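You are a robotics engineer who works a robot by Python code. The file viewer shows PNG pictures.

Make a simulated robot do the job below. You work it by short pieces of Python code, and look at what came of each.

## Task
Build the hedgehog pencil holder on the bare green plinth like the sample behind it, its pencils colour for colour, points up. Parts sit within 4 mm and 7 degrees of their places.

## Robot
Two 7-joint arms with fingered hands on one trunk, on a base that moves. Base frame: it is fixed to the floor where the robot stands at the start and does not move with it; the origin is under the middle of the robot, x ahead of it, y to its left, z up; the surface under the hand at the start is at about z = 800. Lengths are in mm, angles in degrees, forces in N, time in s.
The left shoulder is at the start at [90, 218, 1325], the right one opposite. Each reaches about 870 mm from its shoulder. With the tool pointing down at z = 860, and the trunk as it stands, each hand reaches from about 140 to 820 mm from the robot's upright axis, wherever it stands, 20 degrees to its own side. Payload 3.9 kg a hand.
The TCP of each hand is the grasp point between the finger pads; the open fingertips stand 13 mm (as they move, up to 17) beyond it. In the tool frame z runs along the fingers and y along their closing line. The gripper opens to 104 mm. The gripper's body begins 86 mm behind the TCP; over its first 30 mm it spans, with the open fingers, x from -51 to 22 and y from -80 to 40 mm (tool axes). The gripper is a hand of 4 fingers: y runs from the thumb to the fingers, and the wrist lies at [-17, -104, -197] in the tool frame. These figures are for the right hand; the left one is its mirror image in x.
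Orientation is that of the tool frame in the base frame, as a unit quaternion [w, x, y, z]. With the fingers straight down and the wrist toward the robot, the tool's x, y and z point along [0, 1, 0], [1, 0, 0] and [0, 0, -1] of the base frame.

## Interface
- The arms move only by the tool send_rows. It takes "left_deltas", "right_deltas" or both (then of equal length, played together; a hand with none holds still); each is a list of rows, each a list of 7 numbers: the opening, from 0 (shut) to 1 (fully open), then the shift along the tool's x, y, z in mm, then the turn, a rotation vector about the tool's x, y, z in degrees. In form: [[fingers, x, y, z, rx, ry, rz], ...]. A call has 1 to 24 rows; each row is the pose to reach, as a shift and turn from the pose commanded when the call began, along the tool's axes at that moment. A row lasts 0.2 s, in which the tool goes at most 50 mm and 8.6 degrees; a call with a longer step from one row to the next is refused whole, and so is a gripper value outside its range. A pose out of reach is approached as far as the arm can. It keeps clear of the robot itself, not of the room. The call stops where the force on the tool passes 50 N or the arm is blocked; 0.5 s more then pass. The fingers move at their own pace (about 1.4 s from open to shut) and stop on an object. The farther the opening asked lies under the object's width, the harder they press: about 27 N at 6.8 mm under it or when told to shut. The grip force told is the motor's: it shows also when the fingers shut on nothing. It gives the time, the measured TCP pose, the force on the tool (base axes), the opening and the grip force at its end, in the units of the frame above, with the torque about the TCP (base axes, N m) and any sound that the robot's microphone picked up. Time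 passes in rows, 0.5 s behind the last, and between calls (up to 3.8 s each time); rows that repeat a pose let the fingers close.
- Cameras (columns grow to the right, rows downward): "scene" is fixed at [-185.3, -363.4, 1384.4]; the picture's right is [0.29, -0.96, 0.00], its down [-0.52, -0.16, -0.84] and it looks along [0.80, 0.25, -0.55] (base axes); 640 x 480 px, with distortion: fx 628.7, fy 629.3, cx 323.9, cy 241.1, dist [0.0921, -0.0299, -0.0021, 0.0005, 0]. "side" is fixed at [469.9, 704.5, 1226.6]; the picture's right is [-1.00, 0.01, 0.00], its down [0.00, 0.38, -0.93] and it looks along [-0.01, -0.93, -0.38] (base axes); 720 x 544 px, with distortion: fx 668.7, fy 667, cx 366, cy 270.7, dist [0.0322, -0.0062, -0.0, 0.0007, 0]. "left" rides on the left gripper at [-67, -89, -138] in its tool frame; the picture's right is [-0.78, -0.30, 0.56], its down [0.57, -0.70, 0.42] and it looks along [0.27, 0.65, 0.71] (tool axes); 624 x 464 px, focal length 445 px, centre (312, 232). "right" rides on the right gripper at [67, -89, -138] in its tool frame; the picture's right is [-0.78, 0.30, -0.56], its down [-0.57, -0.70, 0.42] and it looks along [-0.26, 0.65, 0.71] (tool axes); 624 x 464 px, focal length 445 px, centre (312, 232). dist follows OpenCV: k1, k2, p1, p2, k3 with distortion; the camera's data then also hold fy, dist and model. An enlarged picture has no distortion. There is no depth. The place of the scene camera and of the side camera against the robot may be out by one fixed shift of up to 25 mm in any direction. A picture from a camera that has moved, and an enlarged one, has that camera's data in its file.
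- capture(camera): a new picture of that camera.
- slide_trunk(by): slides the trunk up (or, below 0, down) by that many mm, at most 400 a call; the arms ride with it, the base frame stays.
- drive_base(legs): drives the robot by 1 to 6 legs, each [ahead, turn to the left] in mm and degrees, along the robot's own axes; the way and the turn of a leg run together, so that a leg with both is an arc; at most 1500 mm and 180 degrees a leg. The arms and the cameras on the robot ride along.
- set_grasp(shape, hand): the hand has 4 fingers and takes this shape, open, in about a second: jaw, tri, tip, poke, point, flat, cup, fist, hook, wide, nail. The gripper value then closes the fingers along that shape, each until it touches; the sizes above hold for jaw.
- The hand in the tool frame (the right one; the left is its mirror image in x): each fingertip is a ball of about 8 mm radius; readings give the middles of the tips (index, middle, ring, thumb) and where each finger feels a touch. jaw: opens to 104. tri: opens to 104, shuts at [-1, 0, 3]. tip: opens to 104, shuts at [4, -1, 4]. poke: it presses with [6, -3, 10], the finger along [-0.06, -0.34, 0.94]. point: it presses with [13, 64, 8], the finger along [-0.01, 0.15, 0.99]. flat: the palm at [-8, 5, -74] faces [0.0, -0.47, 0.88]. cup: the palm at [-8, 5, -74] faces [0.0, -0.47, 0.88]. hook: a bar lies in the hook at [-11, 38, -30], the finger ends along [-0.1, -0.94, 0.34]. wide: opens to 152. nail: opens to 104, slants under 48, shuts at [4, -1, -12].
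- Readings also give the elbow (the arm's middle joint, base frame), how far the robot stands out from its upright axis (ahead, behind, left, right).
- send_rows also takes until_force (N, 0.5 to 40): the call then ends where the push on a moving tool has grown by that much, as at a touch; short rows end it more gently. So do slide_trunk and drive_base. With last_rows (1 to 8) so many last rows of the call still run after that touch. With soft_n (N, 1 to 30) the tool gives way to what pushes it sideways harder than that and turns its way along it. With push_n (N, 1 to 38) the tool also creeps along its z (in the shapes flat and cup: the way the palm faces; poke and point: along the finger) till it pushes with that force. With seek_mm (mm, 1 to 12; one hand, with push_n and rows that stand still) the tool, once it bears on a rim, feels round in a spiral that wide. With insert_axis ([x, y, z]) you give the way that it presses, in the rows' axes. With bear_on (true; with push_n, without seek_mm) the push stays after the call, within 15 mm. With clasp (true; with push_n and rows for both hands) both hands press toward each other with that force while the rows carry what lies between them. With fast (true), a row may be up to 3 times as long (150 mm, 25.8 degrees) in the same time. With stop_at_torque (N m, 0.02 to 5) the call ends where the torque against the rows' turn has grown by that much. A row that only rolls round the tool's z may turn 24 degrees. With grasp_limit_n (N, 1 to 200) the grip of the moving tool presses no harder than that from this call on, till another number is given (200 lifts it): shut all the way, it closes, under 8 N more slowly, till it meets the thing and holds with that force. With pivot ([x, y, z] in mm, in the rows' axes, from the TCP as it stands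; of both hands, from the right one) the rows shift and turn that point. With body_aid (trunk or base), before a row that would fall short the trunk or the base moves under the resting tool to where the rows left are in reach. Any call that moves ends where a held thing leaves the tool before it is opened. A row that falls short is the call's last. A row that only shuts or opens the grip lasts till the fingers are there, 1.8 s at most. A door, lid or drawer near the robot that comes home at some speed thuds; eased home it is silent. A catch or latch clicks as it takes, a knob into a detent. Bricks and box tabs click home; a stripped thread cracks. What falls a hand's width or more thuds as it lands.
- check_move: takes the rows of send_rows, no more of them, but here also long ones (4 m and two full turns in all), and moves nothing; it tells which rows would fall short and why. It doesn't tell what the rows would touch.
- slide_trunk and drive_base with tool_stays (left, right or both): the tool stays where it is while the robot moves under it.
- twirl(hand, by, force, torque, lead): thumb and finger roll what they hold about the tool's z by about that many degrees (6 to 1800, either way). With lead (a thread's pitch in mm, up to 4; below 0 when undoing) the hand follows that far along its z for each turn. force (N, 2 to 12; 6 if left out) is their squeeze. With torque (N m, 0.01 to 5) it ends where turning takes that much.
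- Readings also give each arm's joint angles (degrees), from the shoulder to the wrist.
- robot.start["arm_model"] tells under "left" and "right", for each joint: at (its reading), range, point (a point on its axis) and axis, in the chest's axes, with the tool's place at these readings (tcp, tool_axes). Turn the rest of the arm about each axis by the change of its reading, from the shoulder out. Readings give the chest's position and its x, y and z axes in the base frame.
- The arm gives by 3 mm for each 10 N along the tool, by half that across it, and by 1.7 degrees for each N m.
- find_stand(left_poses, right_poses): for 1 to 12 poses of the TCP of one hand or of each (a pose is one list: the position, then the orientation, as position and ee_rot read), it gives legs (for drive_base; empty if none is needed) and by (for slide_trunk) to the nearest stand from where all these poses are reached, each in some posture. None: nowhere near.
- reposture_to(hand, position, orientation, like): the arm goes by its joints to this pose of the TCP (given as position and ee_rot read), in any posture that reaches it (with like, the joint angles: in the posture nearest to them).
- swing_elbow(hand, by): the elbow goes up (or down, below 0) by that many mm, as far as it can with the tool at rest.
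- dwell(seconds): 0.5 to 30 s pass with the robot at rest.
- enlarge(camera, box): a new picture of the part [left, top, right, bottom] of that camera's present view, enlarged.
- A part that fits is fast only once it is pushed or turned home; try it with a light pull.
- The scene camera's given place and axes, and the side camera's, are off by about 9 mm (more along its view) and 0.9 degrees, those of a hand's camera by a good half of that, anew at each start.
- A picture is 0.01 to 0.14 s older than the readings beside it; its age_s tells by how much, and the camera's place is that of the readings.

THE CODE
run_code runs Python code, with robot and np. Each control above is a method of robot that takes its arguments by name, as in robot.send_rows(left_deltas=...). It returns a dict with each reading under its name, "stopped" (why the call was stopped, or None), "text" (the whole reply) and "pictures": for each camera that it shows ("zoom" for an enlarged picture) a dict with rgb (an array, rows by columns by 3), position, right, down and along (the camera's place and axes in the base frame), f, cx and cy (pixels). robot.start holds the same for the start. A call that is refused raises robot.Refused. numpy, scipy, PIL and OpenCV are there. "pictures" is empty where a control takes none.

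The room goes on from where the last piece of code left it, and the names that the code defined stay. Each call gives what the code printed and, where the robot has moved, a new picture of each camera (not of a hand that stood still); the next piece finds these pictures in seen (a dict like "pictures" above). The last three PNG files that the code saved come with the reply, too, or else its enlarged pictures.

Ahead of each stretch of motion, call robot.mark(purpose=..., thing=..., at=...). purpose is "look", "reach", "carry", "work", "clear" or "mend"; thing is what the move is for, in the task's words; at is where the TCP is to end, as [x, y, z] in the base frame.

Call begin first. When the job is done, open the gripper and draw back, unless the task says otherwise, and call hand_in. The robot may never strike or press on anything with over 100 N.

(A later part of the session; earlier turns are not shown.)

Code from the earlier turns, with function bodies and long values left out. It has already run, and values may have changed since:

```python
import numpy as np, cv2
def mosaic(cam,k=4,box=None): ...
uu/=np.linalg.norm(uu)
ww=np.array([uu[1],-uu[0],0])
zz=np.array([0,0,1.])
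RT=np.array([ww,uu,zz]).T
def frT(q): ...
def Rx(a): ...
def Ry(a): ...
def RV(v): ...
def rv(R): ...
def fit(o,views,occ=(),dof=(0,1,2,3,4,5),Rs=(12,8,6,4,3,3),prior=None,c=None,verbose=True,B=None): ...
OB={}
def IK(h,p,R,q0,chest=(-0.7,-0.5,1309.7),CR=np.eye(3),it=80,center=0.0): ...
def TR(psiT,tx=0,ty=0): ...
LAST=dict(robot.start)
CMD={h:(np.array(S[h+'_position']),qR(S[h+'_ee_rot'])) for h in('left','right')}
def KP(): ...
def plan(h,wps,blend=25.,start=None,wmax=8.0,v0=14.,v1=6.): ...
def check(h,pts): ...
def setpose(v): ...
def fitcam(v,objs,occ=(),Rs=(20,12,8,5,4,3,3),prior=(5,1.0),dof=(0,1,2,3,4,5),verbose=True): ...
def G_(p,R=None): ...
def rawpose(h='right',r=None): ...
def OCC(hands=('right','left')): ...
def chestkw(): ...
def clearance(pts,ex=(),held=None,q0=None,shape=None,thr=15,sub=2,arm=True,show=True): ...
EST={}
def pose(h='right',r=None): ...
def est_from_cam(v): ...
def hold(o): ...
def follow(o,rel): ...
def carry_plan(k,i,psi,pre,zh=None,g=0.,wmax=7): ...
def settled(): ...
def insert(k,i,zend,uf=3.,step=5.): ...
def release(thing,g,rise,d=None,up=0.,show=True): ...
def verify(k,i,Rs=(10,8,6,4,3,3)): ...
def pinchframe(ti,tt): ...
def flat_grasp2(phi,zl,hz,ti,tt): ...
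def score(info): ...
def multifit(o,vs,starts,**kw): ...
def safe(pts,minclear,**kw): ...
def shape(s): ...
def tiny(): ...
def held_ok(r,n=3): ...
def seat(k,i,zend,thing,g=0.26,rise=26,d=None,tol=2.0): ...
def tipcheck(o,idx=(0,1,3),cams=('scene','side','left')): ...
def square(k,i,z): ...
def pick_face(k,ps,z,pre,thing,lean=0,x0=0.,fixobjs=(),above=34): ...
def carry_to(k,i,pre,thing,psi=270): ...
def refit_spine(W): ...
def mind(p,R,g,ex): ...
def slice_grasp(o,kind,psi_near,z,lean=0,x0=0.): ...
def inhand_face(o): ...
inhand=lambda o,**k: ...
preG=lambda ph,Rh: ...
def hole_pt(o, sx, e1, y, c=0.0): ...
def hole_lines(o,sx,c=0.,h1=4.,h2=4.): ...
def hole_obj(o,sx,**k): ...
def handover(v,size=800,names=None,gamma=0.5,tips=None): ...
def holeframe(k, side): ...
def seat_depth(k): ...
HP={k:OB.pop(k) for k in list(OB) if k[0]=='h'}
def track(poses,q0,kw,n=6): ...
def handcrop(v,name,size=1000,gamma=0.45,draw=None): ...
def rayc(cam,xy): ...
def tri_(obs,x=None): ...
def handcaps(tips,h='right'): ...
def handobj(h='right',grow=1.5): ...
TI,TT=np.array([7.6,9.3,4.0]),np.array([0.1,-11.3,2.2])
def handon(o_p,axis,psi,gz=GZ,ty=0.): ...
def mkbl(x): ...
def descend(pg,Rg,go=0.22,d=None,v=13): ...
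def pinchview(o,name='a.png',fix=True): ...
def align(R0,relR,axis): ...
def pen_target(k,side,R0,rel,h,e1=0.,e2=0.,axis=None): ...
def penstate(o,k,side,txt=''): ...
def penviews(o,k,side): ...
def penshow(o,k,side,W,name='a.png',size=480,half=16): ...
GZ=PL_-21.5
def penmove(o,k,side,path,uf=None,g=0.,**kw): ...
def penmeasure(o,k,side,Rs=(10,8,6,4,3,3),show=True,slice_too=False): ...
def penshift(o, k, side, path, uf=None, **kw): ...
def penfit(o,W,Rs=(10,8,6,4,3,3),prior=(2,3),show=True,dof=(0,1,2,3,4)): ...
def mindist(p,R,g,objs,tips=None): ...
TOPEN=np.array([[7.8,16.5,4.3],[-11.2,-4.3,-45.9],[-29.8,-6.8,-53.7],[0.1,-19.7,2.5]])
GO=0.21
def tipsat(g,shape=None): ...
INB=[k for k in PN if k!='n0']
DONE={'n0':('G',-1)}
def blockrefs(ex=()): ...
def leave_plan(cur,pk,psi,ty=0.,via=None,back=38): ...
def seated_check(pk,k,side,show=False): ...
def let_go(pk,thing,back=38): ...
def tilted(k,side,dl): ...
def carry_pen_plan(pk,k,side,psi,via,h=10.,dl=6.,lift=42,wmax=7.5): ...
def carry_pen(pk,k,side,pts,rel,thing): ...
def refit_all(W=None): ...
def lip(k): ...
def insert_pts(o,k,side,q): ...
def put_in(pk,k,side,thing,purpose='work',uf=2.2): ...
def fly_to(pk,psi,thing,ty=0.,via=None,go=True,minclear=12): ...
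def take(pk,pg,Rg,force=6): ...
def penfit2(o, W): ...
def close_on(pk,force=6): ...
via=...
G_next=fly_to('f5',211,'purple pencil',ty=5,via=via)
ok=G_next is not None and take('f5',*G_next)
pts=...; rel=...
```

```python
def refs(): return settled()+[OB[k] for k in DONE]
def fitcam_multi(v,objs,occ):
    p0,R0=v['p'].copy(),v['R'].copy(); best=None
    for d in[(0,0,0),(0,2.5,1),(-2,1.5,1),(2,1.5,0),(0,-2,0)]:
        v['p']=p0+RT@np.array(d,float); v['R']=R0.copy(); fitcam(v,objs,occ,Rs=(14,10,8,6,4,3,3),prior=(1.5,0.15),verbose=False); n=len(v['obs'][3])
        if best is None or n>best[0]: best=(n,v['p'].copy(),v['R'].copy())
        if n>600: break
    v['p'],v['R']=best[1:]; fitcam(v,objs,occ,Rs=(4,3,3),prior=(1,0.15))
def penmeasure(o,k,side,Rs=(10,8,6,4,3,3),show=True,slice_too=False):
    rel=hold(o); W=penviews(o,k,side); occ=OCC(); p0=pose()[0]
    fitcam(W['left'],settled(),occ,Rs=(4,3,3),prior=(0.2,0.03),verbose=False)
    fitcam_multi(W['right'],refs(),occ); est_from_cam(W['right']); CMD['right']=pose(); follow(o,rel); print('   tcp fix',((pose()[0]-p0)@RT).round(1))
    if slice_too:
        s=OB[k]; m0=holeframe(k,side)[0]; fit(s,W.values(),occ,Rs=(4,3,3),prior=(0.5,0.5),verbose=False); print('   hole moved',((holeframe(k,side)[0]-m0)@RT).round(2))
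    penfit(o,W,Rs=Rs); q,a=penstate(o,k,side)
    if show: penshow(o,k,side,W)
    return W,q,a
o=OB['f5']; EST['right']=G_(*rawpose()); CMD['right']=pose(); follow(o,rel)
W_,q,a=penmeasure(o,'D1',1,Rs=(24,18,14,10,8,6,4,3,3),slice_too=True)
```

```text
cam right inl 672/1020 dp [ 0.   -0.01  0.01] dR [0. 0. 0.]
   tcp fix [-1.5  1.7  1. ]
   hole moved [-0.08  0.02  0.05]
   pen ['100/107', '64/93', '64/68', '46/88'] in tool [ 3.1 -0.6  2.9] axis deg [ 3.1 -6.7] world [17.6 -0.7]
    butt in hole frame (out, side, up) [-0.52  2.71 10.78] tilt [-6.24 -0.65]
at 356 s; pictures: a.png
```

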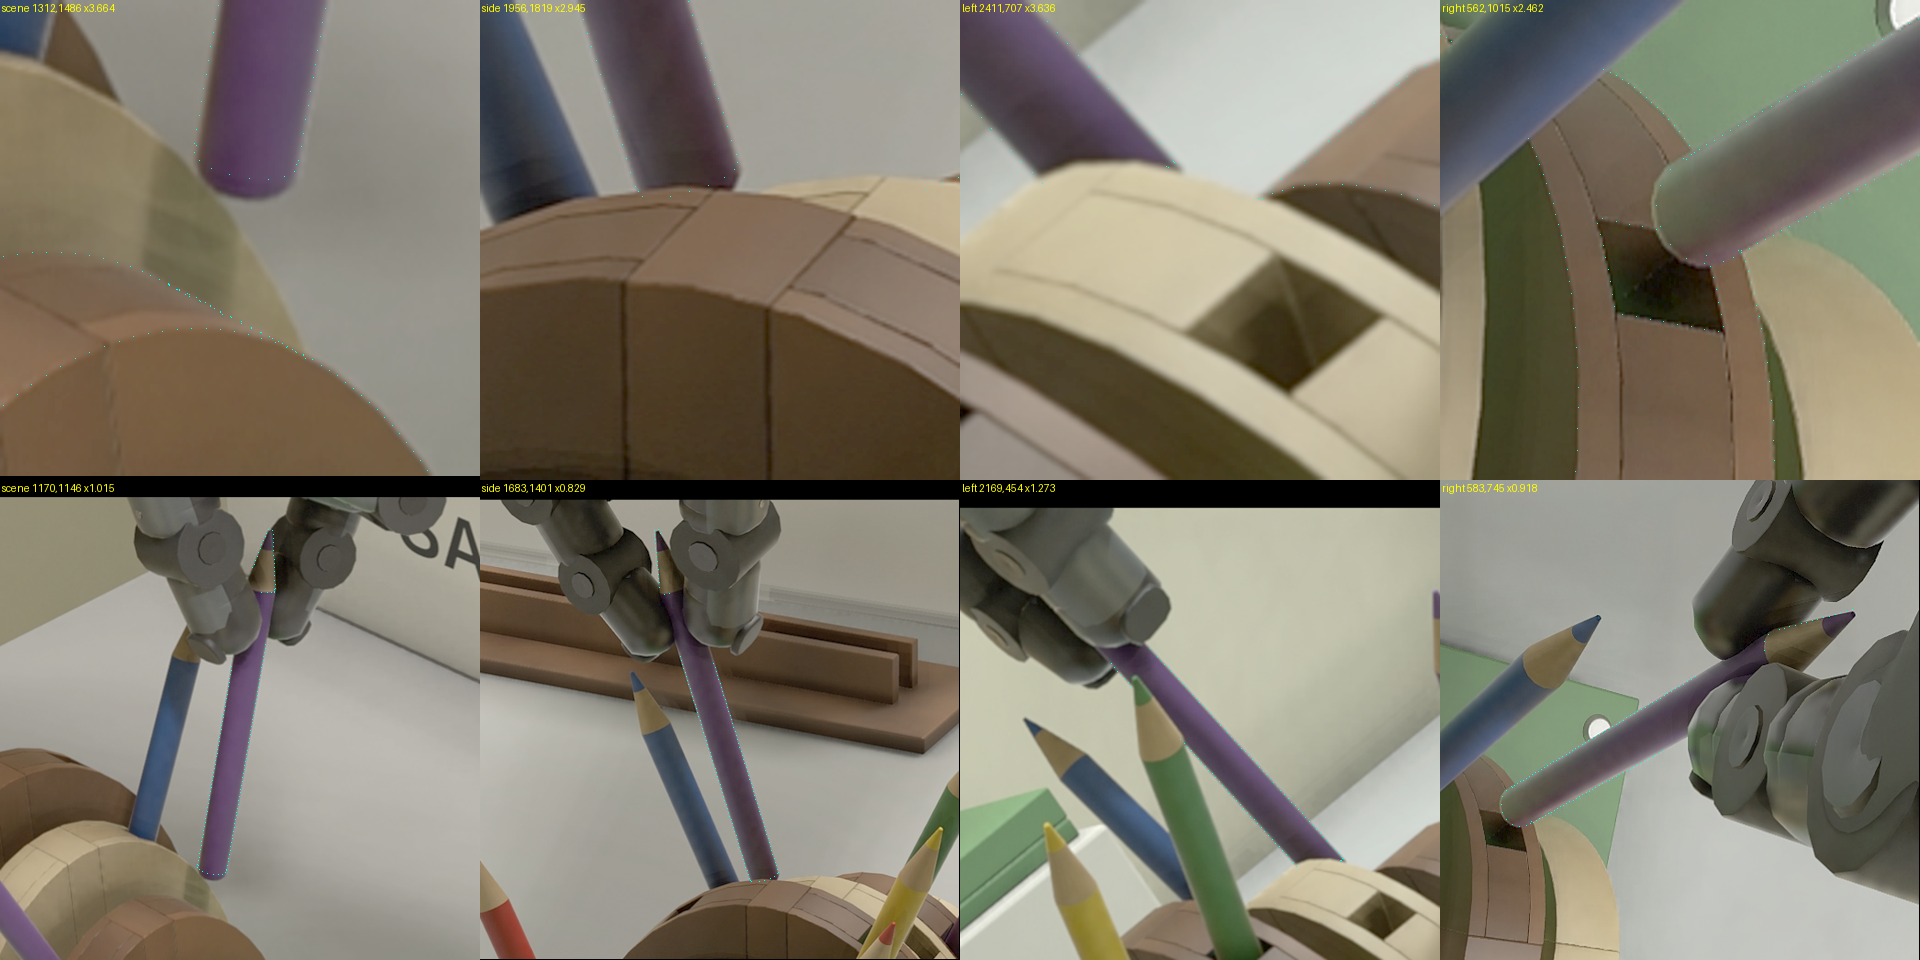

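```python
r,W_,q,a=put_in('f5','D1',1,'purple pencil')
```

```text
clear: [(10.6, 'n2', 'thub2', 2)] 
t 358.9 stop: None | T [ 40.1 -80.7  92.4] read-cmd [ 0.8 -1.9  0.5] [-0.2 -0.2  0.2] F [-1.  -0.5 -0.4] open 5.0 grip 6.1 q [   2.   81.  -51.  103. -133.   65.  -60.] elb [  62. -269.  569.]
    right_touch : [[5.2, 2.3, 2.7], None, None, [2.5, -3.9, 2.9]]
   expected butt in hole frame (out, side, up) [  0.07  -0.19 -24.17] tilt [-0.02  0.02]
cam right inl 714/1066 dp [ 0.01 -0.04  0.04] dR [0.02 0.   0.  ]
   tcp fix [-0.2 -0.7  0.9]
   hole moved [-0.01  0.02  0.04]
   pen ['60/66', '38/44', '28/31', '33/47'] in tool [ 2.9 -0.4  2.5] axis deg [ 4.1 -6.8] world [23.2 -1. ]
    butt in hole frame (out, side, up) [ -0.04   0.05 -23.02] tilt [-0.27 -0.91]
at 359 s; pictures: scene, right, side, a.png
```

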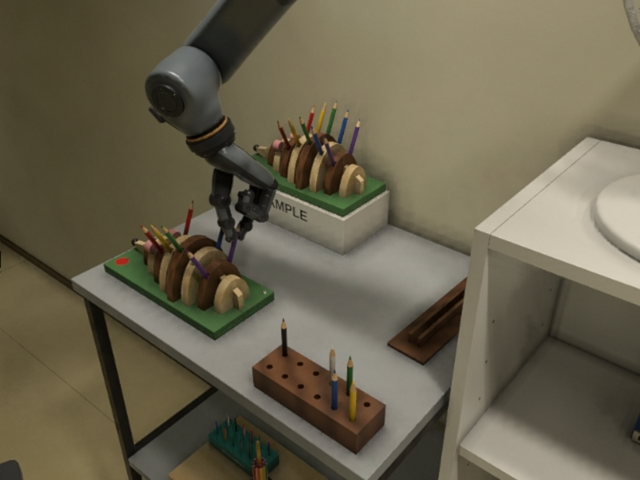

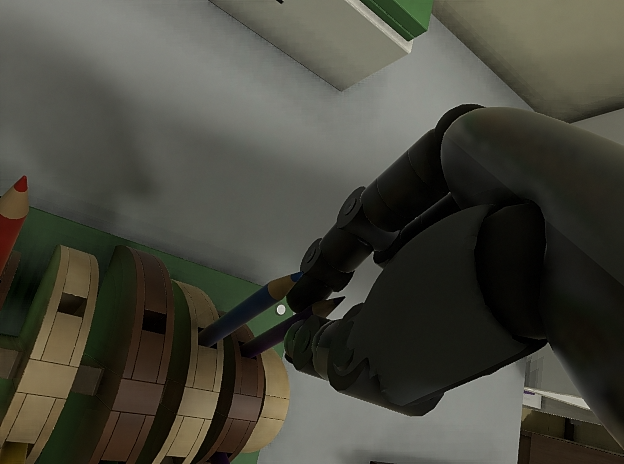

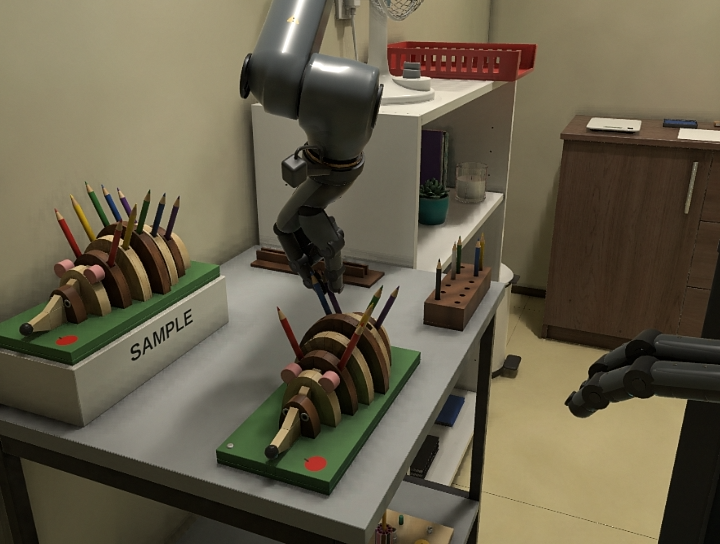

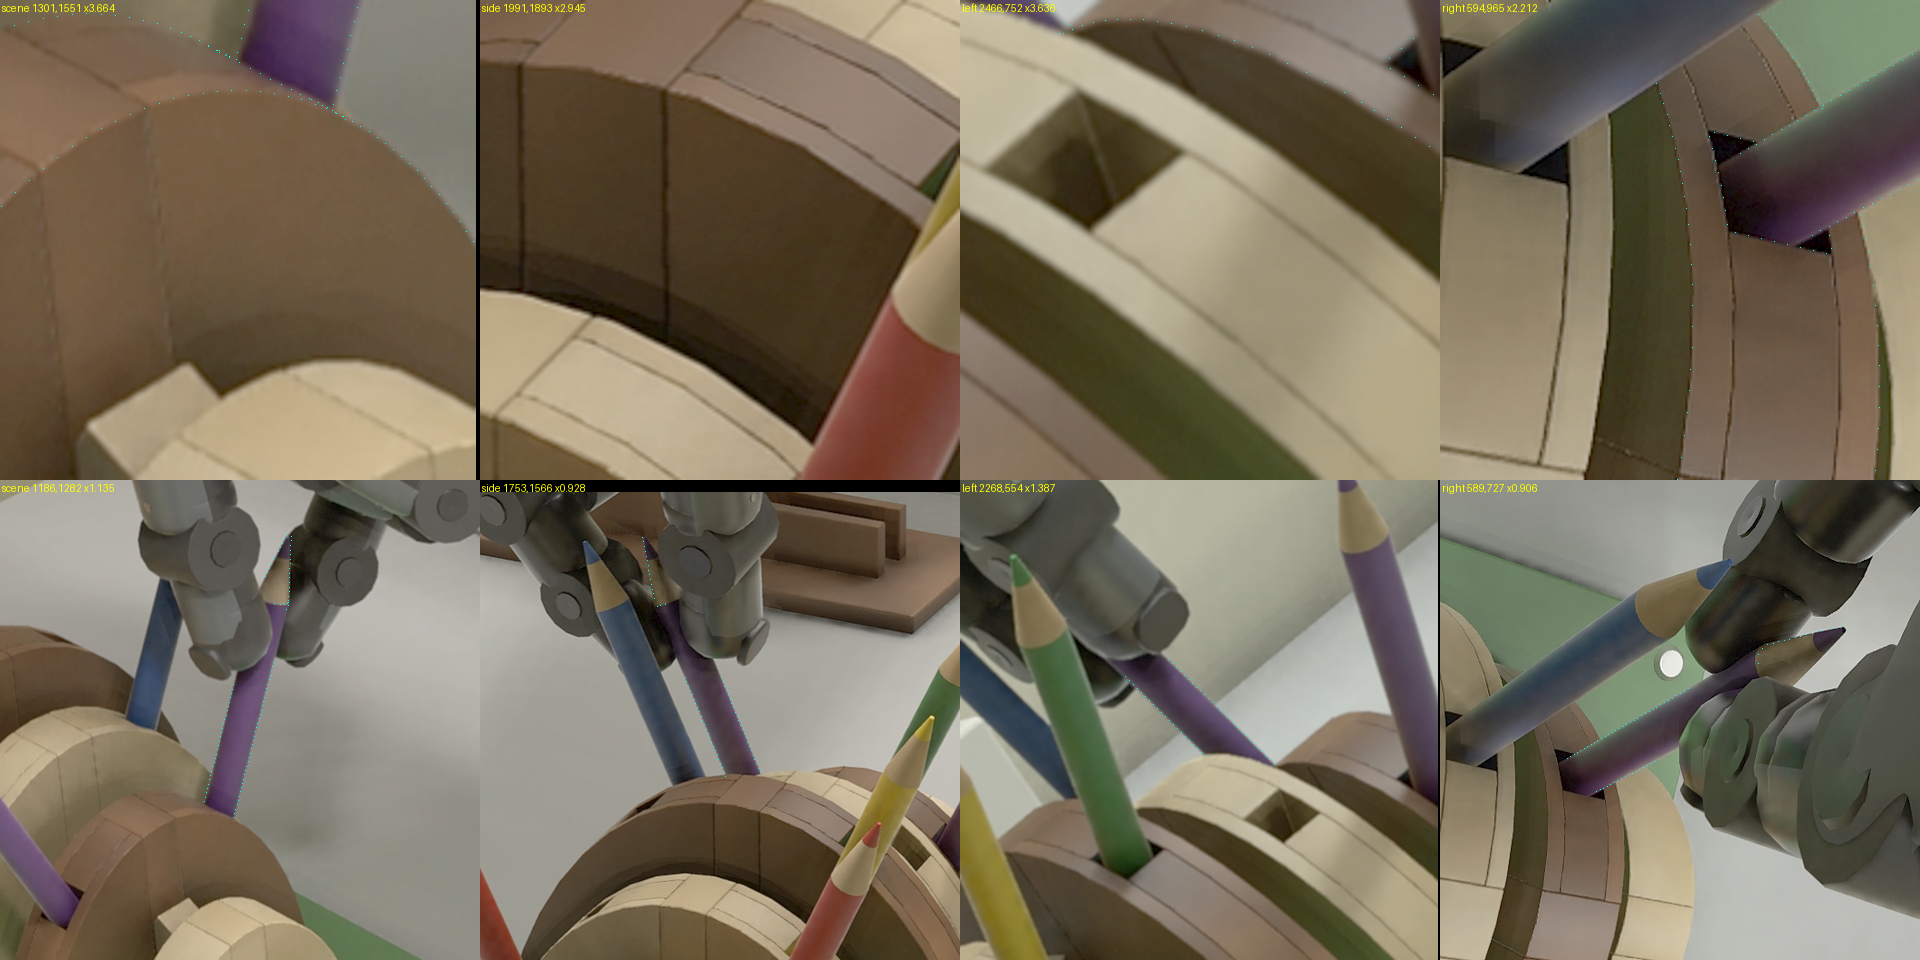

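```python
DONE['f5']=('D1',1); ok=False
if let_go('f5','purple pencil'):
    for psi in(188,194,200,206,212):
        for ty in(-5,0,5,10):
            pg,Rg=handon(OB['n5'].p,zz,psi,GZ,ty); print(psi,ty,end=' '); clearance([(pg+zz*60,Rg,GO),(pg+zz*30,Rg,GO),(pg+zz*12,Rg,GO),(pg,Rg,GO)],thr=40,ex=('n5','BL','f3'),arm=False)
```

```text
t 361.0 stop: None | T [ 55.4 -81.4 127.9] read-cmd [-0.4 -0.2 -1.4] [-0.2 -0.2  0.1] F [-1.  -0.1 -0.5] open 23.8 grip 0.1 q [   2.   88.  -49.  106. -128.   65.  -61.] elb [  65. -271.  602.]
   f5 ['89/95', '80/83', '74/81'] depth wanted 24.0: butt in hole frame (out, side, up) [  0.42  -0.09 -24.08] tilt [ 0.04 -1.03]
188 -5 clear: [(3.5, 'n4', 'mhub2', 3), (6.4, 'f4', 'thub2', 3), (7.0, 'shelf', 'cam', 3)] 
188 0 clear: [(-6.7, 'shelf', 'cam', 3), (5.7, 'n4', 'mhub2', 3), (7.7, 'f4', 'thub2', 3)] 
188 5 clear: [(-18.1, 'shelf', 'cam', 3), (8.2, 'n4', 'mhub2', 3), (8.6, 'f4', 'thub2', 3)] 
188 10 clear: [(-23.4, 'shelf', 'cam', 1), (9.6, 'f4', 'thub2', 3), (10.9, 'n4', 'mhub2', 3), (34.4, 'fan', 'cam', 0)] 
194 -5 clear: [(3.7, 'f4', 'thub2', 3), (4.1, 'n4', 'mhub2', 3), (17.5, 'shelf', 'cam', 3)] 
194 0 clear: [(4.9, 'f4', 'thub2', 3), (5.0, 'shelf', 'cam', 2), (5.8, 'n4', 'mhub2', 3)] 
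194 5 clear: [(-6.0, 'shelf', 'cam', 1), (6.2, 'f4', 'thub2', 3), (8.0, 'n4', 'mhub2', 3)] 
194 10 clear: [(-16.3, 'shelf', 'cam', 1), (7.1, 'f4', 'thub2', 3), (10.4, 'n4', 'mhub2', 3)] 
200 -5 clear: [(1.9, 'f4', 'thub2', 3), (5.5, 'n4', 'mhub2', 3), (29.4, 'shelf', 'cam', 3)] 
200 0 clear: [(2.6, 'f4', 'thub2', 3), (6.6, 'n4', 'mhub2', 3), (18.3, 'shelf', 'cam', 3)] 
200 5 clear: [(3.5, 'f4', 'thub2', 3), (8.1, 'shelf', 'cam', 3), (8.3, 'n4', 'mhub2', 3)] 
200 10 clear: [(-1.5, 'shelf', 'cam', 3), (4.6, 'f4', 'thub2', 3), (10.3, 'n4', 'mhub2', 3)] 
206 -5 clear: [(2.1, 'f4', 'thub2', 3), (7.5, 'n4', 'mhub2', 3)] 
206 0 clear: [(1.7, 'f4', 'thub2', 3), (7.9, 'n4', 'mhub2', 3), (30.9, 'shelf', 'cam', 3)] 
206 5 clear: [(1.7, 'f4', 'thub2', 3), (9.0, 'n4', 'mhub2', 3), (21.7, 'shelf', 'cam', 3)] 
206 10 clear: [(2.2, 'f4', 'thub2', 3), (9.3, 'n4', 't2', 3), (13.5, 'shelf', 'cam', 1)] 
212 -5 clear: [(2.9, 'f4', 't1', 3), (7.3, 'n4', 'thub2', 3)] 
212 0 clear: [(2.8, 'f4', 't1', 3), (7.4, 'n4', 't2', 3)] 
212 5 clear: [(1.9, 'f4', 'thub2', 3), (7.4, 'n4', 't2', 3), (35.0, 'shelf', 'cam', 3)] 
212 10 clear: [(1.4, 'f4', 'thub2', 3), (7.3, 'n4', 't2', 3), (27.7, 'shelf', 'cam', 3)]
at 361 s; pictures: scene, right, side, b.png
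```

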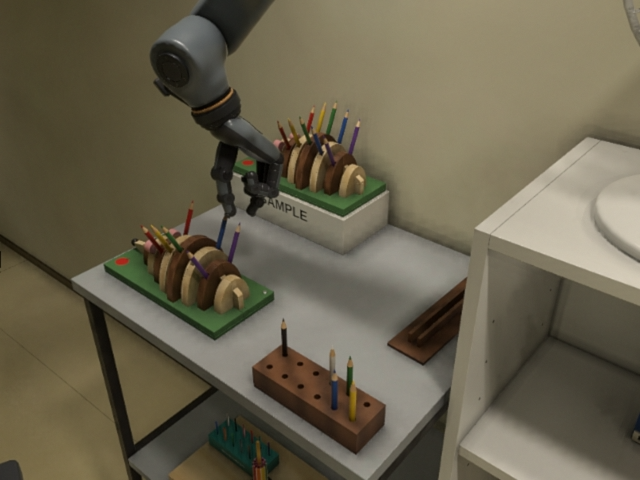

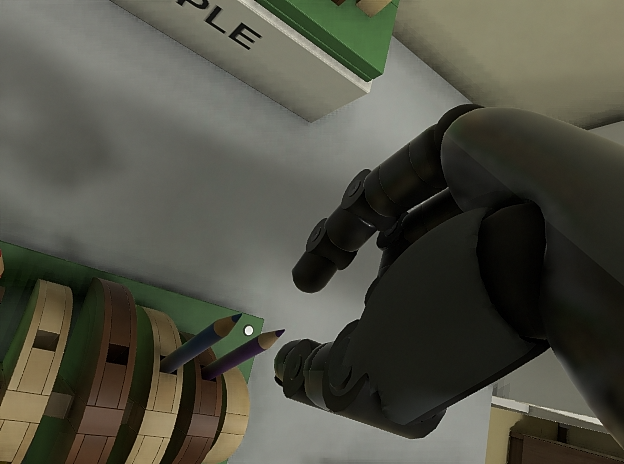

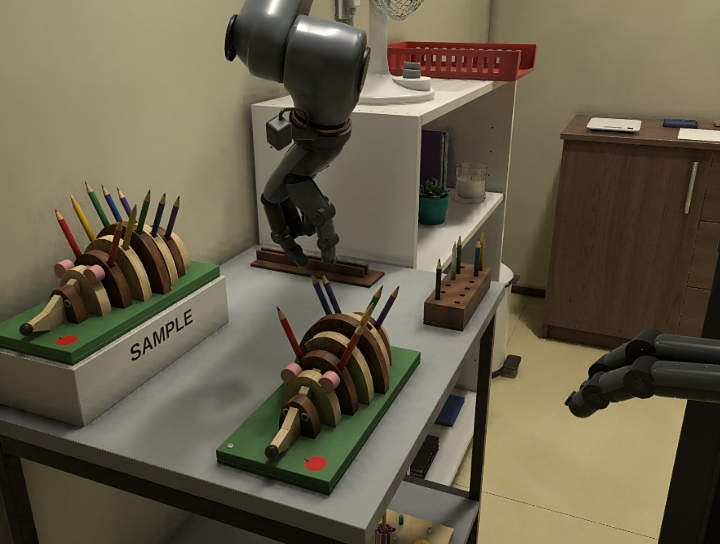

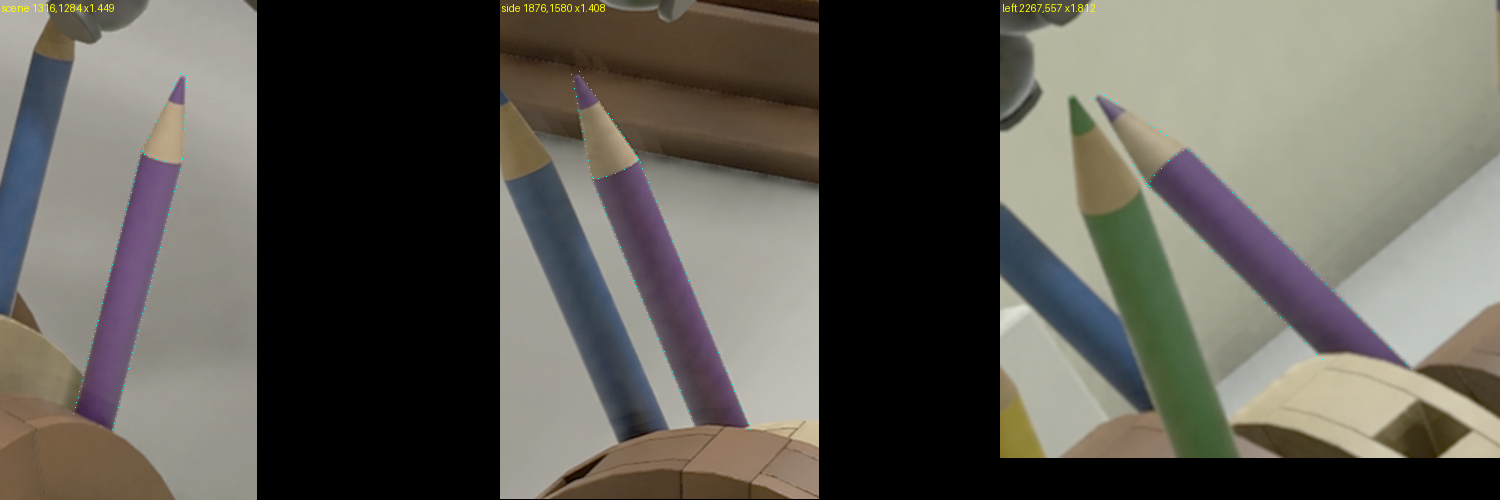

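```python
for psi in(300,306,312,320,335):
    for ty in(0,-6):
        pg,Rg=handon(OB['n5'].p,zz,psi,GZ,ty); print(psi,ty,end=' '); clearance([(pg+zz*60,Rg,GO),(pg+zz*30,Rg,GO),(pg+zz*12,Rg,GO),(pg,Rg,GO)],thr=40,ex=('n5','BL','f3'),arm=False)
        p,R=pose(); pts=plan('right',[(p+zz*12-uu*45,R@RV(0.2*rv(R.T@Rg)),GO),(pg+zz*66+uu*22,Rg,GO),(pg+zz*40,Rg,GO),(pg,Rg,GO),(pg+zz*100+uu*20,Rg,GO)],v0=30,v1=30,blend=5)
        q=np.array(LAST['right_joint angles']); Q=[];E=[]
        for x,y,g in pts: q,e,_=IK('right',x,y,q,**chestkw()); Q.append(q); E.append(e)
        Q=np.array(Q); print('    ',len(pts),check('right',pts)[:200],'| min',Q.min(0).round(),'max',Q.max(0).round(),'err',round(max(E),1))
tiny()
```

```text
300 0 clear: [(3.0, 'n4', 'thub2', 3), (29.2, 'f4', 'thub2', 3)] 
     12 every row is in reach | min [ -29.   78.  -62.  110. -163.   64.  -52.] max [  -1.   94.  -49.  131. -129.   76.   17.] err 0.1
300 -6 clear: [(4.7, 'n4', 'thub2', 3), (30.6, 'f4', 'thub2', 3)] 
     12 every row is in reach | min [ -26.   76. -106.  110. -164.   64.  -52.] max [  11.   95.  -49.  131. -129.   76.   38.] err 0.1
306 0 clear: [(5.3, 'n4', 'thub2', 3), (29.4, 'f4', 'i2', 3)] 
     12 every row is in reach | min [ -25.   78.  -90.  111. -164.   64.  -52.] max [  -2.   94.  -49.  131. -130.   77.   23.] err 0.1
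306 -6 clear: [(7.0, 'n4', 'thub2', 3), (29.3, 'f4', 'i2', 3)] 
     12 every row is in reach | min [ -23.   68. -137.  111. -164.   63.  -51.] max [  36.   95.  -49.  129. -130.   78.   50.] err 0.2
312 0 clear: [(7.4, 'n4', 'thub2', 3), (27.6, 'f4', 'i2', 3)] 
     12 every row is in reach | min [ -22.   72. -127.  111. -164.   64.  -52.] max [  29.   95.  -49.  130. -130.   79.   34.] err 0.1
312 -6 clear: [(9.1, 'n4', 'thub2', 3), (27.6, 'f4', 'i2', 3)] 
     12 every row is in reach | min [ -20.   59. -147.  111. -164.   63.  -51.] max [  42.   96.  -49.  128. -131.   80.   57.] err 0.1
320 0 clear: [(10.4, 'n4', 'thub2', 3), (25.2, 'f4', 'i2', 3)] 
     12 every row is in reach | min [ -18.   61. -144.  111. -164.   63.  -53.] max [  41.   95.  -49.  128. -131.   82.   45.] err 0.2
320 -6 clear: [(11.9, 'n4', 'thub2', 3), (25.1, 'f4', 'i2', 3)] 
     12 right hand would fall short: row 12 (row 12: joint 3, 5 at its end (1 is at the shoulder); short by 35.0 mm and 1.0 degrees; another posture of the arm reaches the last pose; with body_aid the robot l | min [ -20.   50. -147.  109. -164.   62.  -52.] max [  50.   96.  -49.  128. -131.   86.   59.] err 15.0
335 0 clear: [(15.8, 'n4', 'thub2', 3), (19.1, 'f4', 'ihub2', 3)] 
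     12 right hand would fall short: row 6, 7, 8, 11, 12 (row 6: joint 3, 5 at its end (1 is at the shoulder); short by 22.0 mm and 2.0 degrees; another posture of the arm reaches the last pose; with body_aid | min [ -15.   45. -147.  108. -164.   62.  -54.] max [  51.   96.  -50.  129. -132.   92.   48.] err 25.6
335 -6 clear: [(16.8, 'n4', 't2', 3), (20.4, 'f4', 'ihub2', 3)] 
     12 right hand would fall short: row 5, 6, 7, 8, 9, 10, 11, 12 (row 5: joint 5 at its end (1 is at the shoulder); short by 31.0 mm and 3.0 degrees; another posture of the arm reaches the last pose; with b | min [ -20.   42. -147.  106. -164.   60.  -53.] max [  41.   98.  -49.  130. -132.   96.   53.] err 73.9
at 361 s; pictures: scene, side, a.png
```

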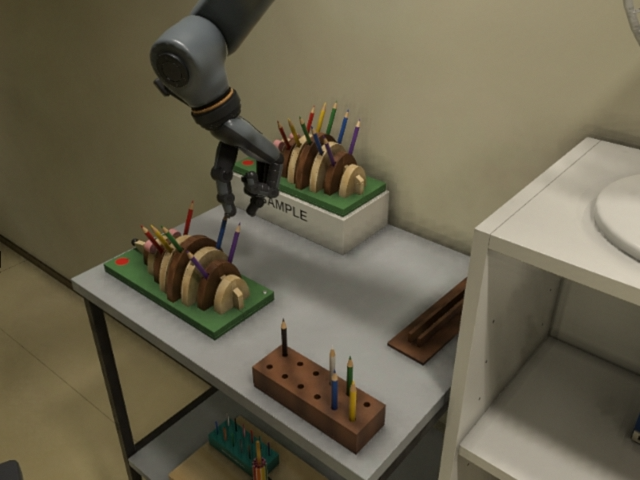

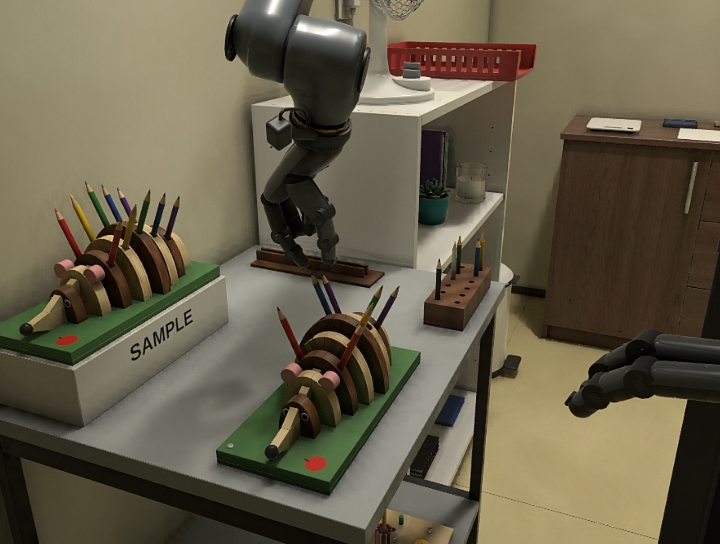

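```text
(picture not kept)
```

```python
for g in(0.15,):
    for psi in(196,202,210,220,228,236,244):
        for ty in(-4,0,4):
            pg,Rg=handon(OB['n5'].p,zz,psi,GZ,ty); print(g,psi,ty,end=' '); clearance([(pg+zz*60,Rg,g),(pg+zz*30,Rg,g),(pg+zz*12,Rg,g),(pg,Rg,g)],thr=40,ex=('BL','f3'),arm=False)
```

```text
0.15 196 -4 clear: [(3.3, 'n5', 'i2', 3), (4.6, 'f4', 'thub2', 3), (7.1, 'n4', 'mhub2', 3), (18.8, 'shelf', 'cam', 3)] 
0.15 196 0 clear: [(3.3, 'n5', 'i2', 3), (5.3, 'f4', 'thub2', 3), (8.4, 'n4', 'mhub2', 3), (9.4, 'shelf', 'cam', 3)] 
0.15 196 4 clear: [(0.8, 'shelf', 'cam', 3), (3.3, 'n5', 'i2', 3), (6.1, 'f4', 'thub2', 3), (9.9, 'n4', 'mhub2', 3)] 
0.15 202 -4 clear: [(3.3, 'n5', 'i2', 3), (4.0, 'f4', 'thub2', 3), (8.4, 'n4', 'mhub2', 3), (31.2, 'shelf', 'cam', 3)] 
0.15 202 0 clear: [(3.3, 'n5', 'i2', 3), (4.1, 'f4', 'thub2', 3), (9.2, 'n4', 'mhub2', 3), (22.5, 'shelf', 'cam', 3)] 
0.15 202 4 clear: [(3.3, 'n5', 'i2', 3), (4.4, 'f4', 'thub2', 3), (9.3, 'n4', 't2', 3), (14.7, 'shelf', 'cam', 1)] 
0.15 210 -4 clear: [(3.4, 'n5', 'i2', 3), (5.0, 'f4', 't1', 3), (7.1, 'n4', 't2', 3)] 
0.15 210 0 clear: [(3.4, 'n5', 'i2', 3), (4.6, 'f4', 'thub2', 3), (7.1, 'n4', 't2', 3), (39.0, 'shelf', 'cam', 3)] 
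0.15 210 4 clear: [(3.4, 'n5', 'i2', 3), (4.1, 'f4', 'thub2', 3), (7.1, 'n4', 't2', 3), (32.1, 'shelf', 'cam', 1)] 
0.15 220 -4 clear: [(3.3, 'n5', 'i2', 3), (4.4, 'n4', 't2', 3), (5.3, 'f4', 't1', 3)] 
0.15 220 0 clear: [(3.3, 'n5', 'i2', 3), (4.4, 'f4', 't1', 3), (4.4, 'n4', 't2', 3)] 
0.15 220 4 clear: [(3.3, 'n5', 'i2', 3), (3.7, 'f4', 't1', 3), (4.4, 'n4', 't2', 3)] 
0.15 228 -4 clear: [(1.9, 'n4', 'thub2', 3), (3.3, 'n5', 'i2', 3), (6.1, 'f4', 'thub2', 3)] 
0.15 228 0 clear: [(2.3, 'n4', 't2', 3), (3.3, 'n5', 'i2', 3), (5.3, 'f4', 't1', 3)] 
0.15 228 4 clear: [(2.3, 'n4', 't2', 3), (3.3, 'n5', 'i2', 3), (4.0, 'f4', 't1', 3)] 
0.15 236 -4 clear: [(-1.0, 'n4', 'thub2', 3), (3.4, 'n5', 'i2', 3), (6.6, 'f4', 'thub2', 3)] 
0.15 236 0 clear: [(0.0, 'n4', 'thub2', 3), (3.4, 'n5', 'i2', 3), (5.4, 'f4', 'thub2', 3)] 
0.15 236 4 clear: [(0.4, 'n4', 't2', 3), (3.4, 'n5', 'i2', 3), (4.4, 'f4', 'thub2', 3)] 
0.15 244 -4 clear: [(-4.1, 'n4', 'thub2', 3), (3.3, 'n5', 'i2', 3), (8.8, 'f4', 'thub2', 3)] 
0.15 244 0 clear: [(-2.6, 'n4', 'thub2', 3), (3.3, 'n5', 'i2', 3), (7.3, 'f4', 'thub2', 3)] 
0.15 244 4 clear: [(-2.0, 'n4', 'thub2', 3), (3.3, 'n5', 'i2', 3), (5.9, 'f4', 'thub2', 3)]
at 361 s; pictures: none, as the robot has not moved
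```

```python
TXX=[0.]
def handon(o_p,axis,psi,gz=None,ty=0.):
    gz=GZ if gz is None else gz
    mid,Rp=pinchframe(TI,TT); Rp=Rp@Ry(ty)@Rx(TXX[0])
    R0=TR(psi); z0=R0@Rp[:,2]; z1=-np.asarray(axis); c=np.cross(z0,z1); s=np.linalg.norm(c)
    R=(RV(c/s*np.degrees(np.arctan2(s,z0@z1))) if s>1e-9 else np.eye(3))@R0
    return o_p+np.asarray(axis)*gz-R@mid,R
for tx in(-6,-4,4):
    TXX[0]=tx
    for psi in(204,210):
        for ty in(-3,0):
            g=0.165; pg,Rg=handon(OB['n5'].p,zz,psi,GZ,ty); print(tx,psi,ty,np.degrees(Rg.T@-zz)[:2].round(1),end=' '); clearance([(pg+zz*60,Rg,g),(pg+zz*30,Rg,g),(pg+zz*12,Rg,g),(pg,Rg,g)],thr=40,ex=('BL','f3'),arm=False)
TXX[0]=0
```

```text
-6 204 -3 [-2.4  2.3] clear: [(4.1, 'n5', 'i2', 3), (6.1, 'f4', 'thub2', 3), (9.0, 'n4', 't2', 3), (24.3, 'shelf', 'cam', 3)] 
-6 204 0 [0.4 1.2] clear: [(4.1, 'n5', 'i2', 3), (6.1, 'f4', 'thub2', 3), (9.1, 'n4', 't2', 3), (16.9, 'shelf', 'cam', 2)] 
-6 210 -3 [-2.4  2.3] clear: [(4.2, 'n5', 'i2', 3), (7.0, 'f4', 'thub2', 3), (7.3, 'n4', 't2', 3), (35.2, 'shelf', 'cam', 2)] 
-6 210 0 [0.4 1.2] clear: [(4.2, 'n5', 'i2', 3), (6.5, 'f4', 'thub2', 3), (7.3, 'n4', 't2', 3), (28.8, 'shelf', 'cam', 2)] 
-4 204 -3 [-3.   0.4] clear: [(4.2, 'n5', 'i2', 3), (5.2, 'f4', 'thub2', 3), (9.1, 'n4', 't2', 3), (26.8, 'shelf', 'cam', 2)] 
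-4 204 0 [-0.2 -0.7] clear: [(4.2, 'n5', 'i2', 3), (5.2, 'f4', 'thub2', 3), (9.1, 'n4', 't2', 3), (20.0, 'shelf', 'cam', 2)] 
-4 210 -3 [-3.   0.4] clear: [(4.2, 'n5', 'i2', 3), (6.1, 'f4', 'thub2', 3), (7.3, 'n4', 't2', 3), (38.6, 'shelf', 'cam', 2)] 
-4 210 0 [-0.2 -0.7] clear: [(4.2, 'n5', 'i2', 3), (5.6, 'f4', 'thub2', 3), (7.3, 'n4', 't2', 3), (32.4, 'shelf', 'cam', 2)] 
4 204 -3 [-5.8 -7.1] clear: [(1.9, 'f4', 'thub2', 3), (4.2, 'n5', 'i2', 3), (6.7, 'n4', 'mhub2', 3), (38.7, 'shelf', 'cam', 1)] 
4 204 0 [-3.  -8.1] clear: [(1.9, 'f4', 'thub2', 3), (4.1, 'n5', 'i2', 3), (7.3, 'n4', 'mhub2', 3), (32.8, 'shelf', 'cam', 1)] 
4 210 -3 [-5.8 -7.1] clear: [(2.2, 'f4', 't1', 3), (4.2, 'n5', 'i2', 3), (7.4, 'n4', 't2', 3)] 
4 210 0 [-3.  -8.1] clear: [(2.2, 'f4', 't1', 3), (4.2, 'n5', 'i2', 3), (7.3, 'n4', 't2', 3)]
at 361 s; pictures: none, as the robot has not moved
```

```python
TXX[0]=-4; GO=0.165
def fixhand(objs,k=2,box=None,add=False,prior=(1.0,0.15),Rs=None):
    v=setpose(mosaic('right',k,box)); p0=pose()[0]; occ=OCC(); P0,R0=v['p'].copy(),v['R'].copy(); best=None
    for d in[(0,0,0),(0,-2,0),(1.5,1.5,0.5),(-1.5,0,1)]:
        v['p']=P0+RT@np.array(d,float); v['R']=R0.copy(); fitcam(v,objs,occ,Rs=(14,10,8,6,4,3,3),prior=(1.5,0.15),verbose=False); n=len(v['obs'][3])
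        if best is None or n>best[0]+5: best=(n,v['p'].copy(),v['R'].copy())
    v['p'],v['R']=best[1:]; fitcam(v,objs,occ,Rs=(4,3,3),prior=prior)
    est_from_cam(v); CMD['right']=pose(); print('   tcp fix',((pose()[0]-p0)@RT).round(2)); return v
G_next=fly_to('n5',210,'yellow pencil',ty=-2,via=lambda p,R,pg,Rg:[(p+zz*10-uu*36-ww*8,TR(318,-12,0),0.2),(frT([10,-220,140]),TR(262,-3,0),GO)])
ok=G_next is not None and take('n5',*G_next)
TXX[0]=0; GO=0.21
if ok: pts,rel=carry_pen_plan('n5','L1',1,334,[([-72,-379,72],212,0,34),([-58,-345,104],226,3,44),([40,-170,96],280,10,46),([78,-70,90],312,16,46),([62,-12,90],330,18,32)],wmax=8.4)
```

```text
22 rows every row is in reach
clear: [(15.3, 'n5', 'i2', 21), (16.9, 'f5', 'i2', 0), (18.4, 'n4', 't2', 21), (20.3, 'f4', 't2', 21), (21.1, 'n2', 't2', 0)] margin 10 q [-53.  84. -32.  97. -79.  44.  12.] elbT [   6. -382.  630.]
t 365.8 stop: None | T [ -75.2 -377.8  101.1] read-cmd [-0.4 -1.2  0.2] [-0.5 -0.1  0. ] F [-0.4 -0.1 -0.2] open 17.3 grip 0.1 q [-49.  88. -38.  98. -75.  41.  12.] elb [  17. -367.  631.]
cam right inl 314/415 dp [-0.05 -0.04  0.03] dR [ 0.01 -0.01 -0.  ]
   tcp fix [ 0.32 -1.24 -0.44]
   tips [[9.0, 14.6, 4.1], [-11.3, -2.8, -46.2], [-30.2, -6.9, -54.2], [-0.1, -17.0, 2.4]] to go [ -0.2   1.6 -39.7]
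clear: [(4.2, 'n5', 'i2', 1), (6.0, 'f4', 'thub2', 1), (7.3, 'n4', 't2', 1)] 
t 367.7 stop: None | T [ -75.1 -377.3   61.2] read-cmd [-0.9  1.   1.3] [-0.1  0.3  0.2] F [ 0.3 -0.4  0.2] open 17.3 grip 0.1 q [-43.  80. -42.  90. -79.  44.  11.] elb [   6. -379.  591.]
cam right inl 255/324 dp [ 0.01  0.01 -0.01] dR [-0.  0.  0.]
   tcp fix [-0.4   1.48  1.38]
   pencil in tool [ 5.4 -0.6  4.7]
t 369.3 stop: None | T [ -75.4 -377.4   61.2] read-cmd [1.2 0.2 0.8] [-0.1  0.1 -0.1] F [ 0.6 -0.2 -0.1] open 4.2 grip 5.7 q [-43.  79. -42.  89. -79.  44.  11.] elb [   2. -379.  594.]
    right_touch : [[3.8, 3.2, 4.8], None, None, [2.6, -4.3, 3.0]]
   tips [[6.6, 8.2, 4.4], [-10.8, -3.6, -49.8], [-29.8, -6.6, -58.5], [-1.3, -10.0, 2.2]]
cam right inl 232/280 dp [ 0. -0.  0.] dR [-0.  0. -0.]
   tcp fix [ 0.46 -0.48 -0.1 ]
   pen ['6/14', '32/41', '41/50'] in tool [ 3.4 -0.3  3.1] axis deg [-2.2 -1.9] world [-1.5 -1.1]
23 rows every row is in reach
clear: [(9.2, 'L1', 'HELD', 20), (11.8, 'n4', 'HELD', 2), (13.9, 'G', 'HELD', 20), (17.1, 'BL', 'HELD', 0), (19.3, 'n3', 'HELD', 20), (19.8, 'f4', 'HELD', 3)] margin 11 q [   2.   76.  -37.  104. -132.   78.  -55.] elbT [  56. -260.  546.]
   butt [[-71, -379, 4], [-71, -379, 20], [-71, -379, 35], [-72, -379, 58], [-67, -368, 82], [-59, -349, 101], [-45, -322, 103], [-29, -294, 102], [-14, -266, 100], [2, -238, 99], [17, -211, 98], [32, -183, 97], [45, -156, 95], [55, -129, 93], [66, -102, 92], [75, -78, 90], [75, -58, 90], [69, -39, 90], [64, -21, 90], [56, -10, 89], [41, -5, 86], [32, -3, 80], [28, -3, 72]]
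   joint min [ -55.   76.  -41.   92. -132.   39.  -57.] max [  2. 106. -28. 111. -70.  85.  11.] step [6. 7. 2. 5. 7. 8. 8.]
at 369 s; pictures: scene, right, side, c.png, a.png
```

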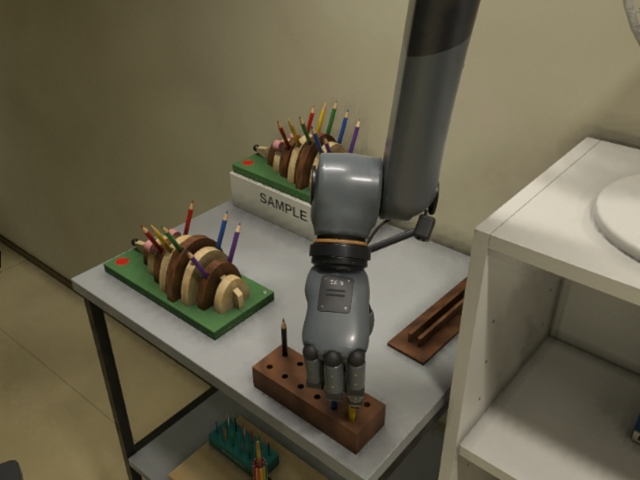

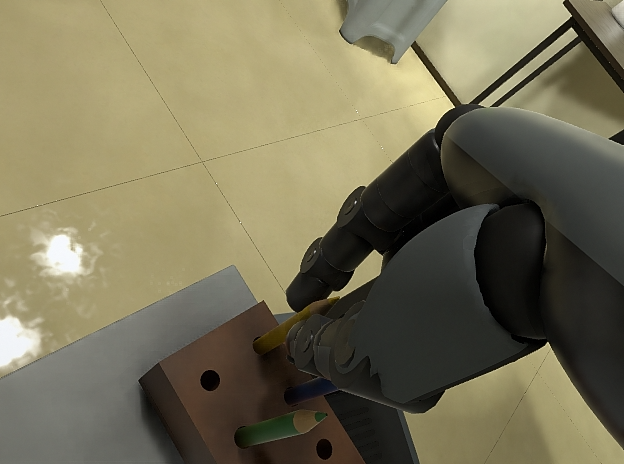

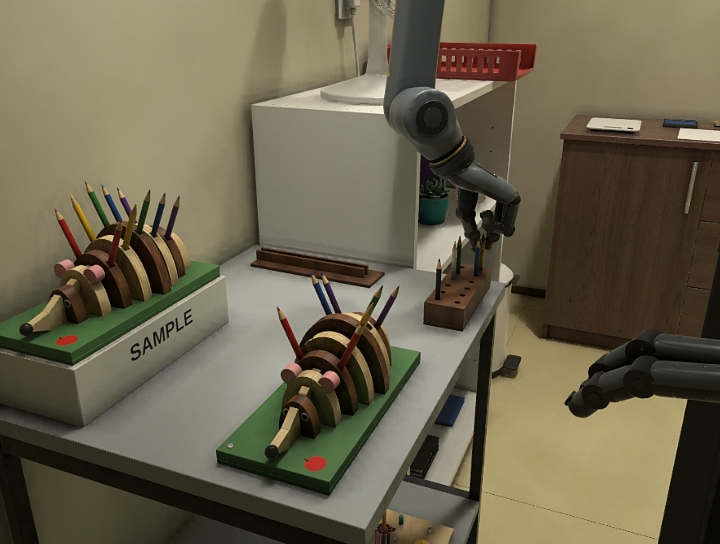

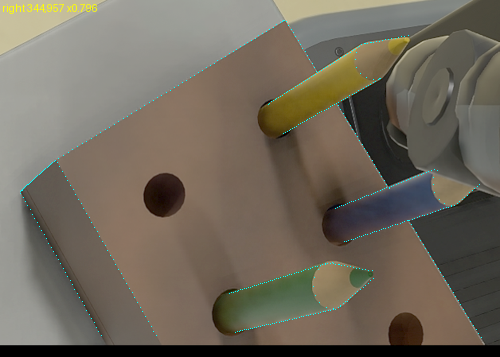

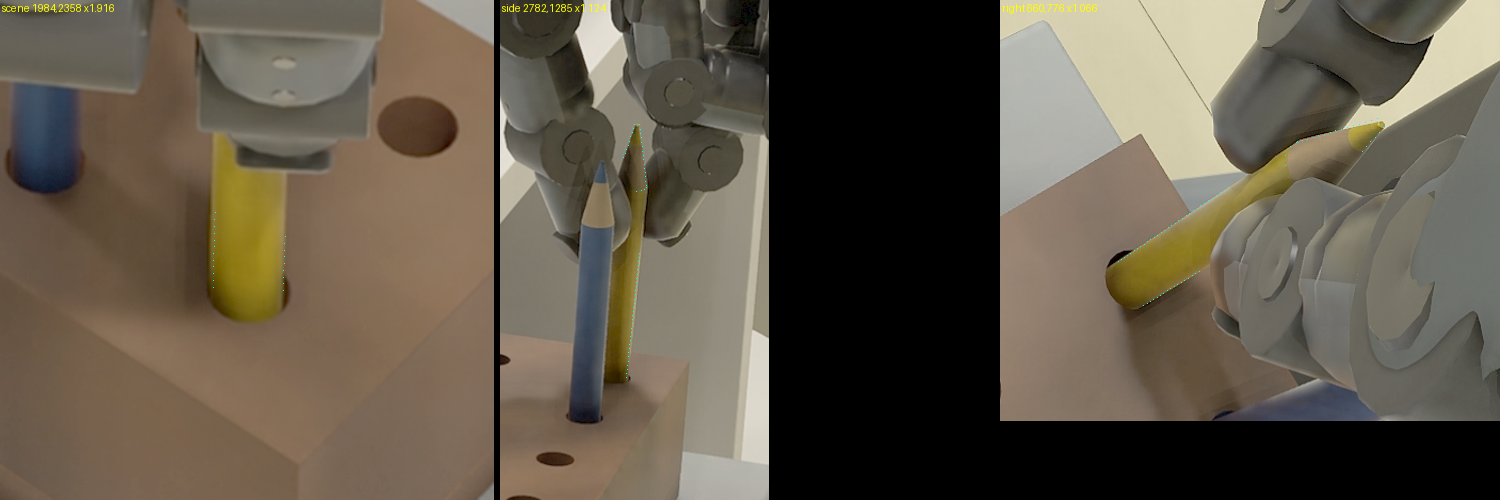

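```python
pts,rel=carry_pen_plan('n5','L1',1,334,[([-71,-380,82],212,0,34),([-56,-345,108],226,3,44),([40,-170,96],280,10,46),([78,-70,90],312,16,46),([62,-12,90],330,18,32)],wmax=8.4)
if len(pts)<=24: W_,q,a=carry_pen('n5','L1',1,pts,rel,'yellow pencil')
```

```text
23 rows every row is in reach
clear: [(9.2, 'L1', 'HELD', 20), (13.9, 'G', 'HELD', 20), (17.5, 'n4', 'HELD', 2), (17.7, 'BL', 'HELD', 0), (19.3, 'n3', 'HELD', 20)] margin 8 q [   1.   76.  -36.  104. -133.   78.  -55.] elbT [  56. -261.  545.]
   butt [[-71, -379, 4], [-71, -379, 20], [-71, -380, 36], [-71, -380, 60], [-68, -373, 87], [-59, -353, 102], [-46, -328, 107], [-31, -299, 105], [-15, -271, 103], [0, -243, 101], [15, -215, 99], [31, -187, 97], [44, -159, 95], [54, -132, 94], [65, -105, 92], [74, -80, 91], [75, -60, 90], [70, -40, 90], [65, -21, 90], [56, -10, 89], [41, -5, 86], [32, -3, 80], [28, -3, 72]]
   joint min [ -58.   76.  -41.   92. -133.   38.  -57.] max [  1. 107. -26. 111. -66.  85.  11.] step [6. 8. 2. 5. 8. 9. 8.]
Traceback (most recent call last):
  File "code161", line 2, in <module>
    if len(pts)<=24: W_,q,a=carry_pen('n5','L1',1,pts,rel,'yellow pencil')
                            ~~~~~~~~~^^^^^^^^^^^^^^^^^^^^^^^^^^^^^^^^^^^^^
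  File "code134", line 2, in carry_pen
    o=OB[pk]; mark('carry',thing,pen_target(k,side,pts[-1][1],rel,-seat_depth(k))[0]); r=send('right',pts); follow(o,rel); print('   tips',r['right_fingertips'])
                                                                                         ~~~~^^^^^^^^^^^^^
Refused: row 8 steps farther than a row can; nothing moved
at 369 s; pictures: scene, side
```

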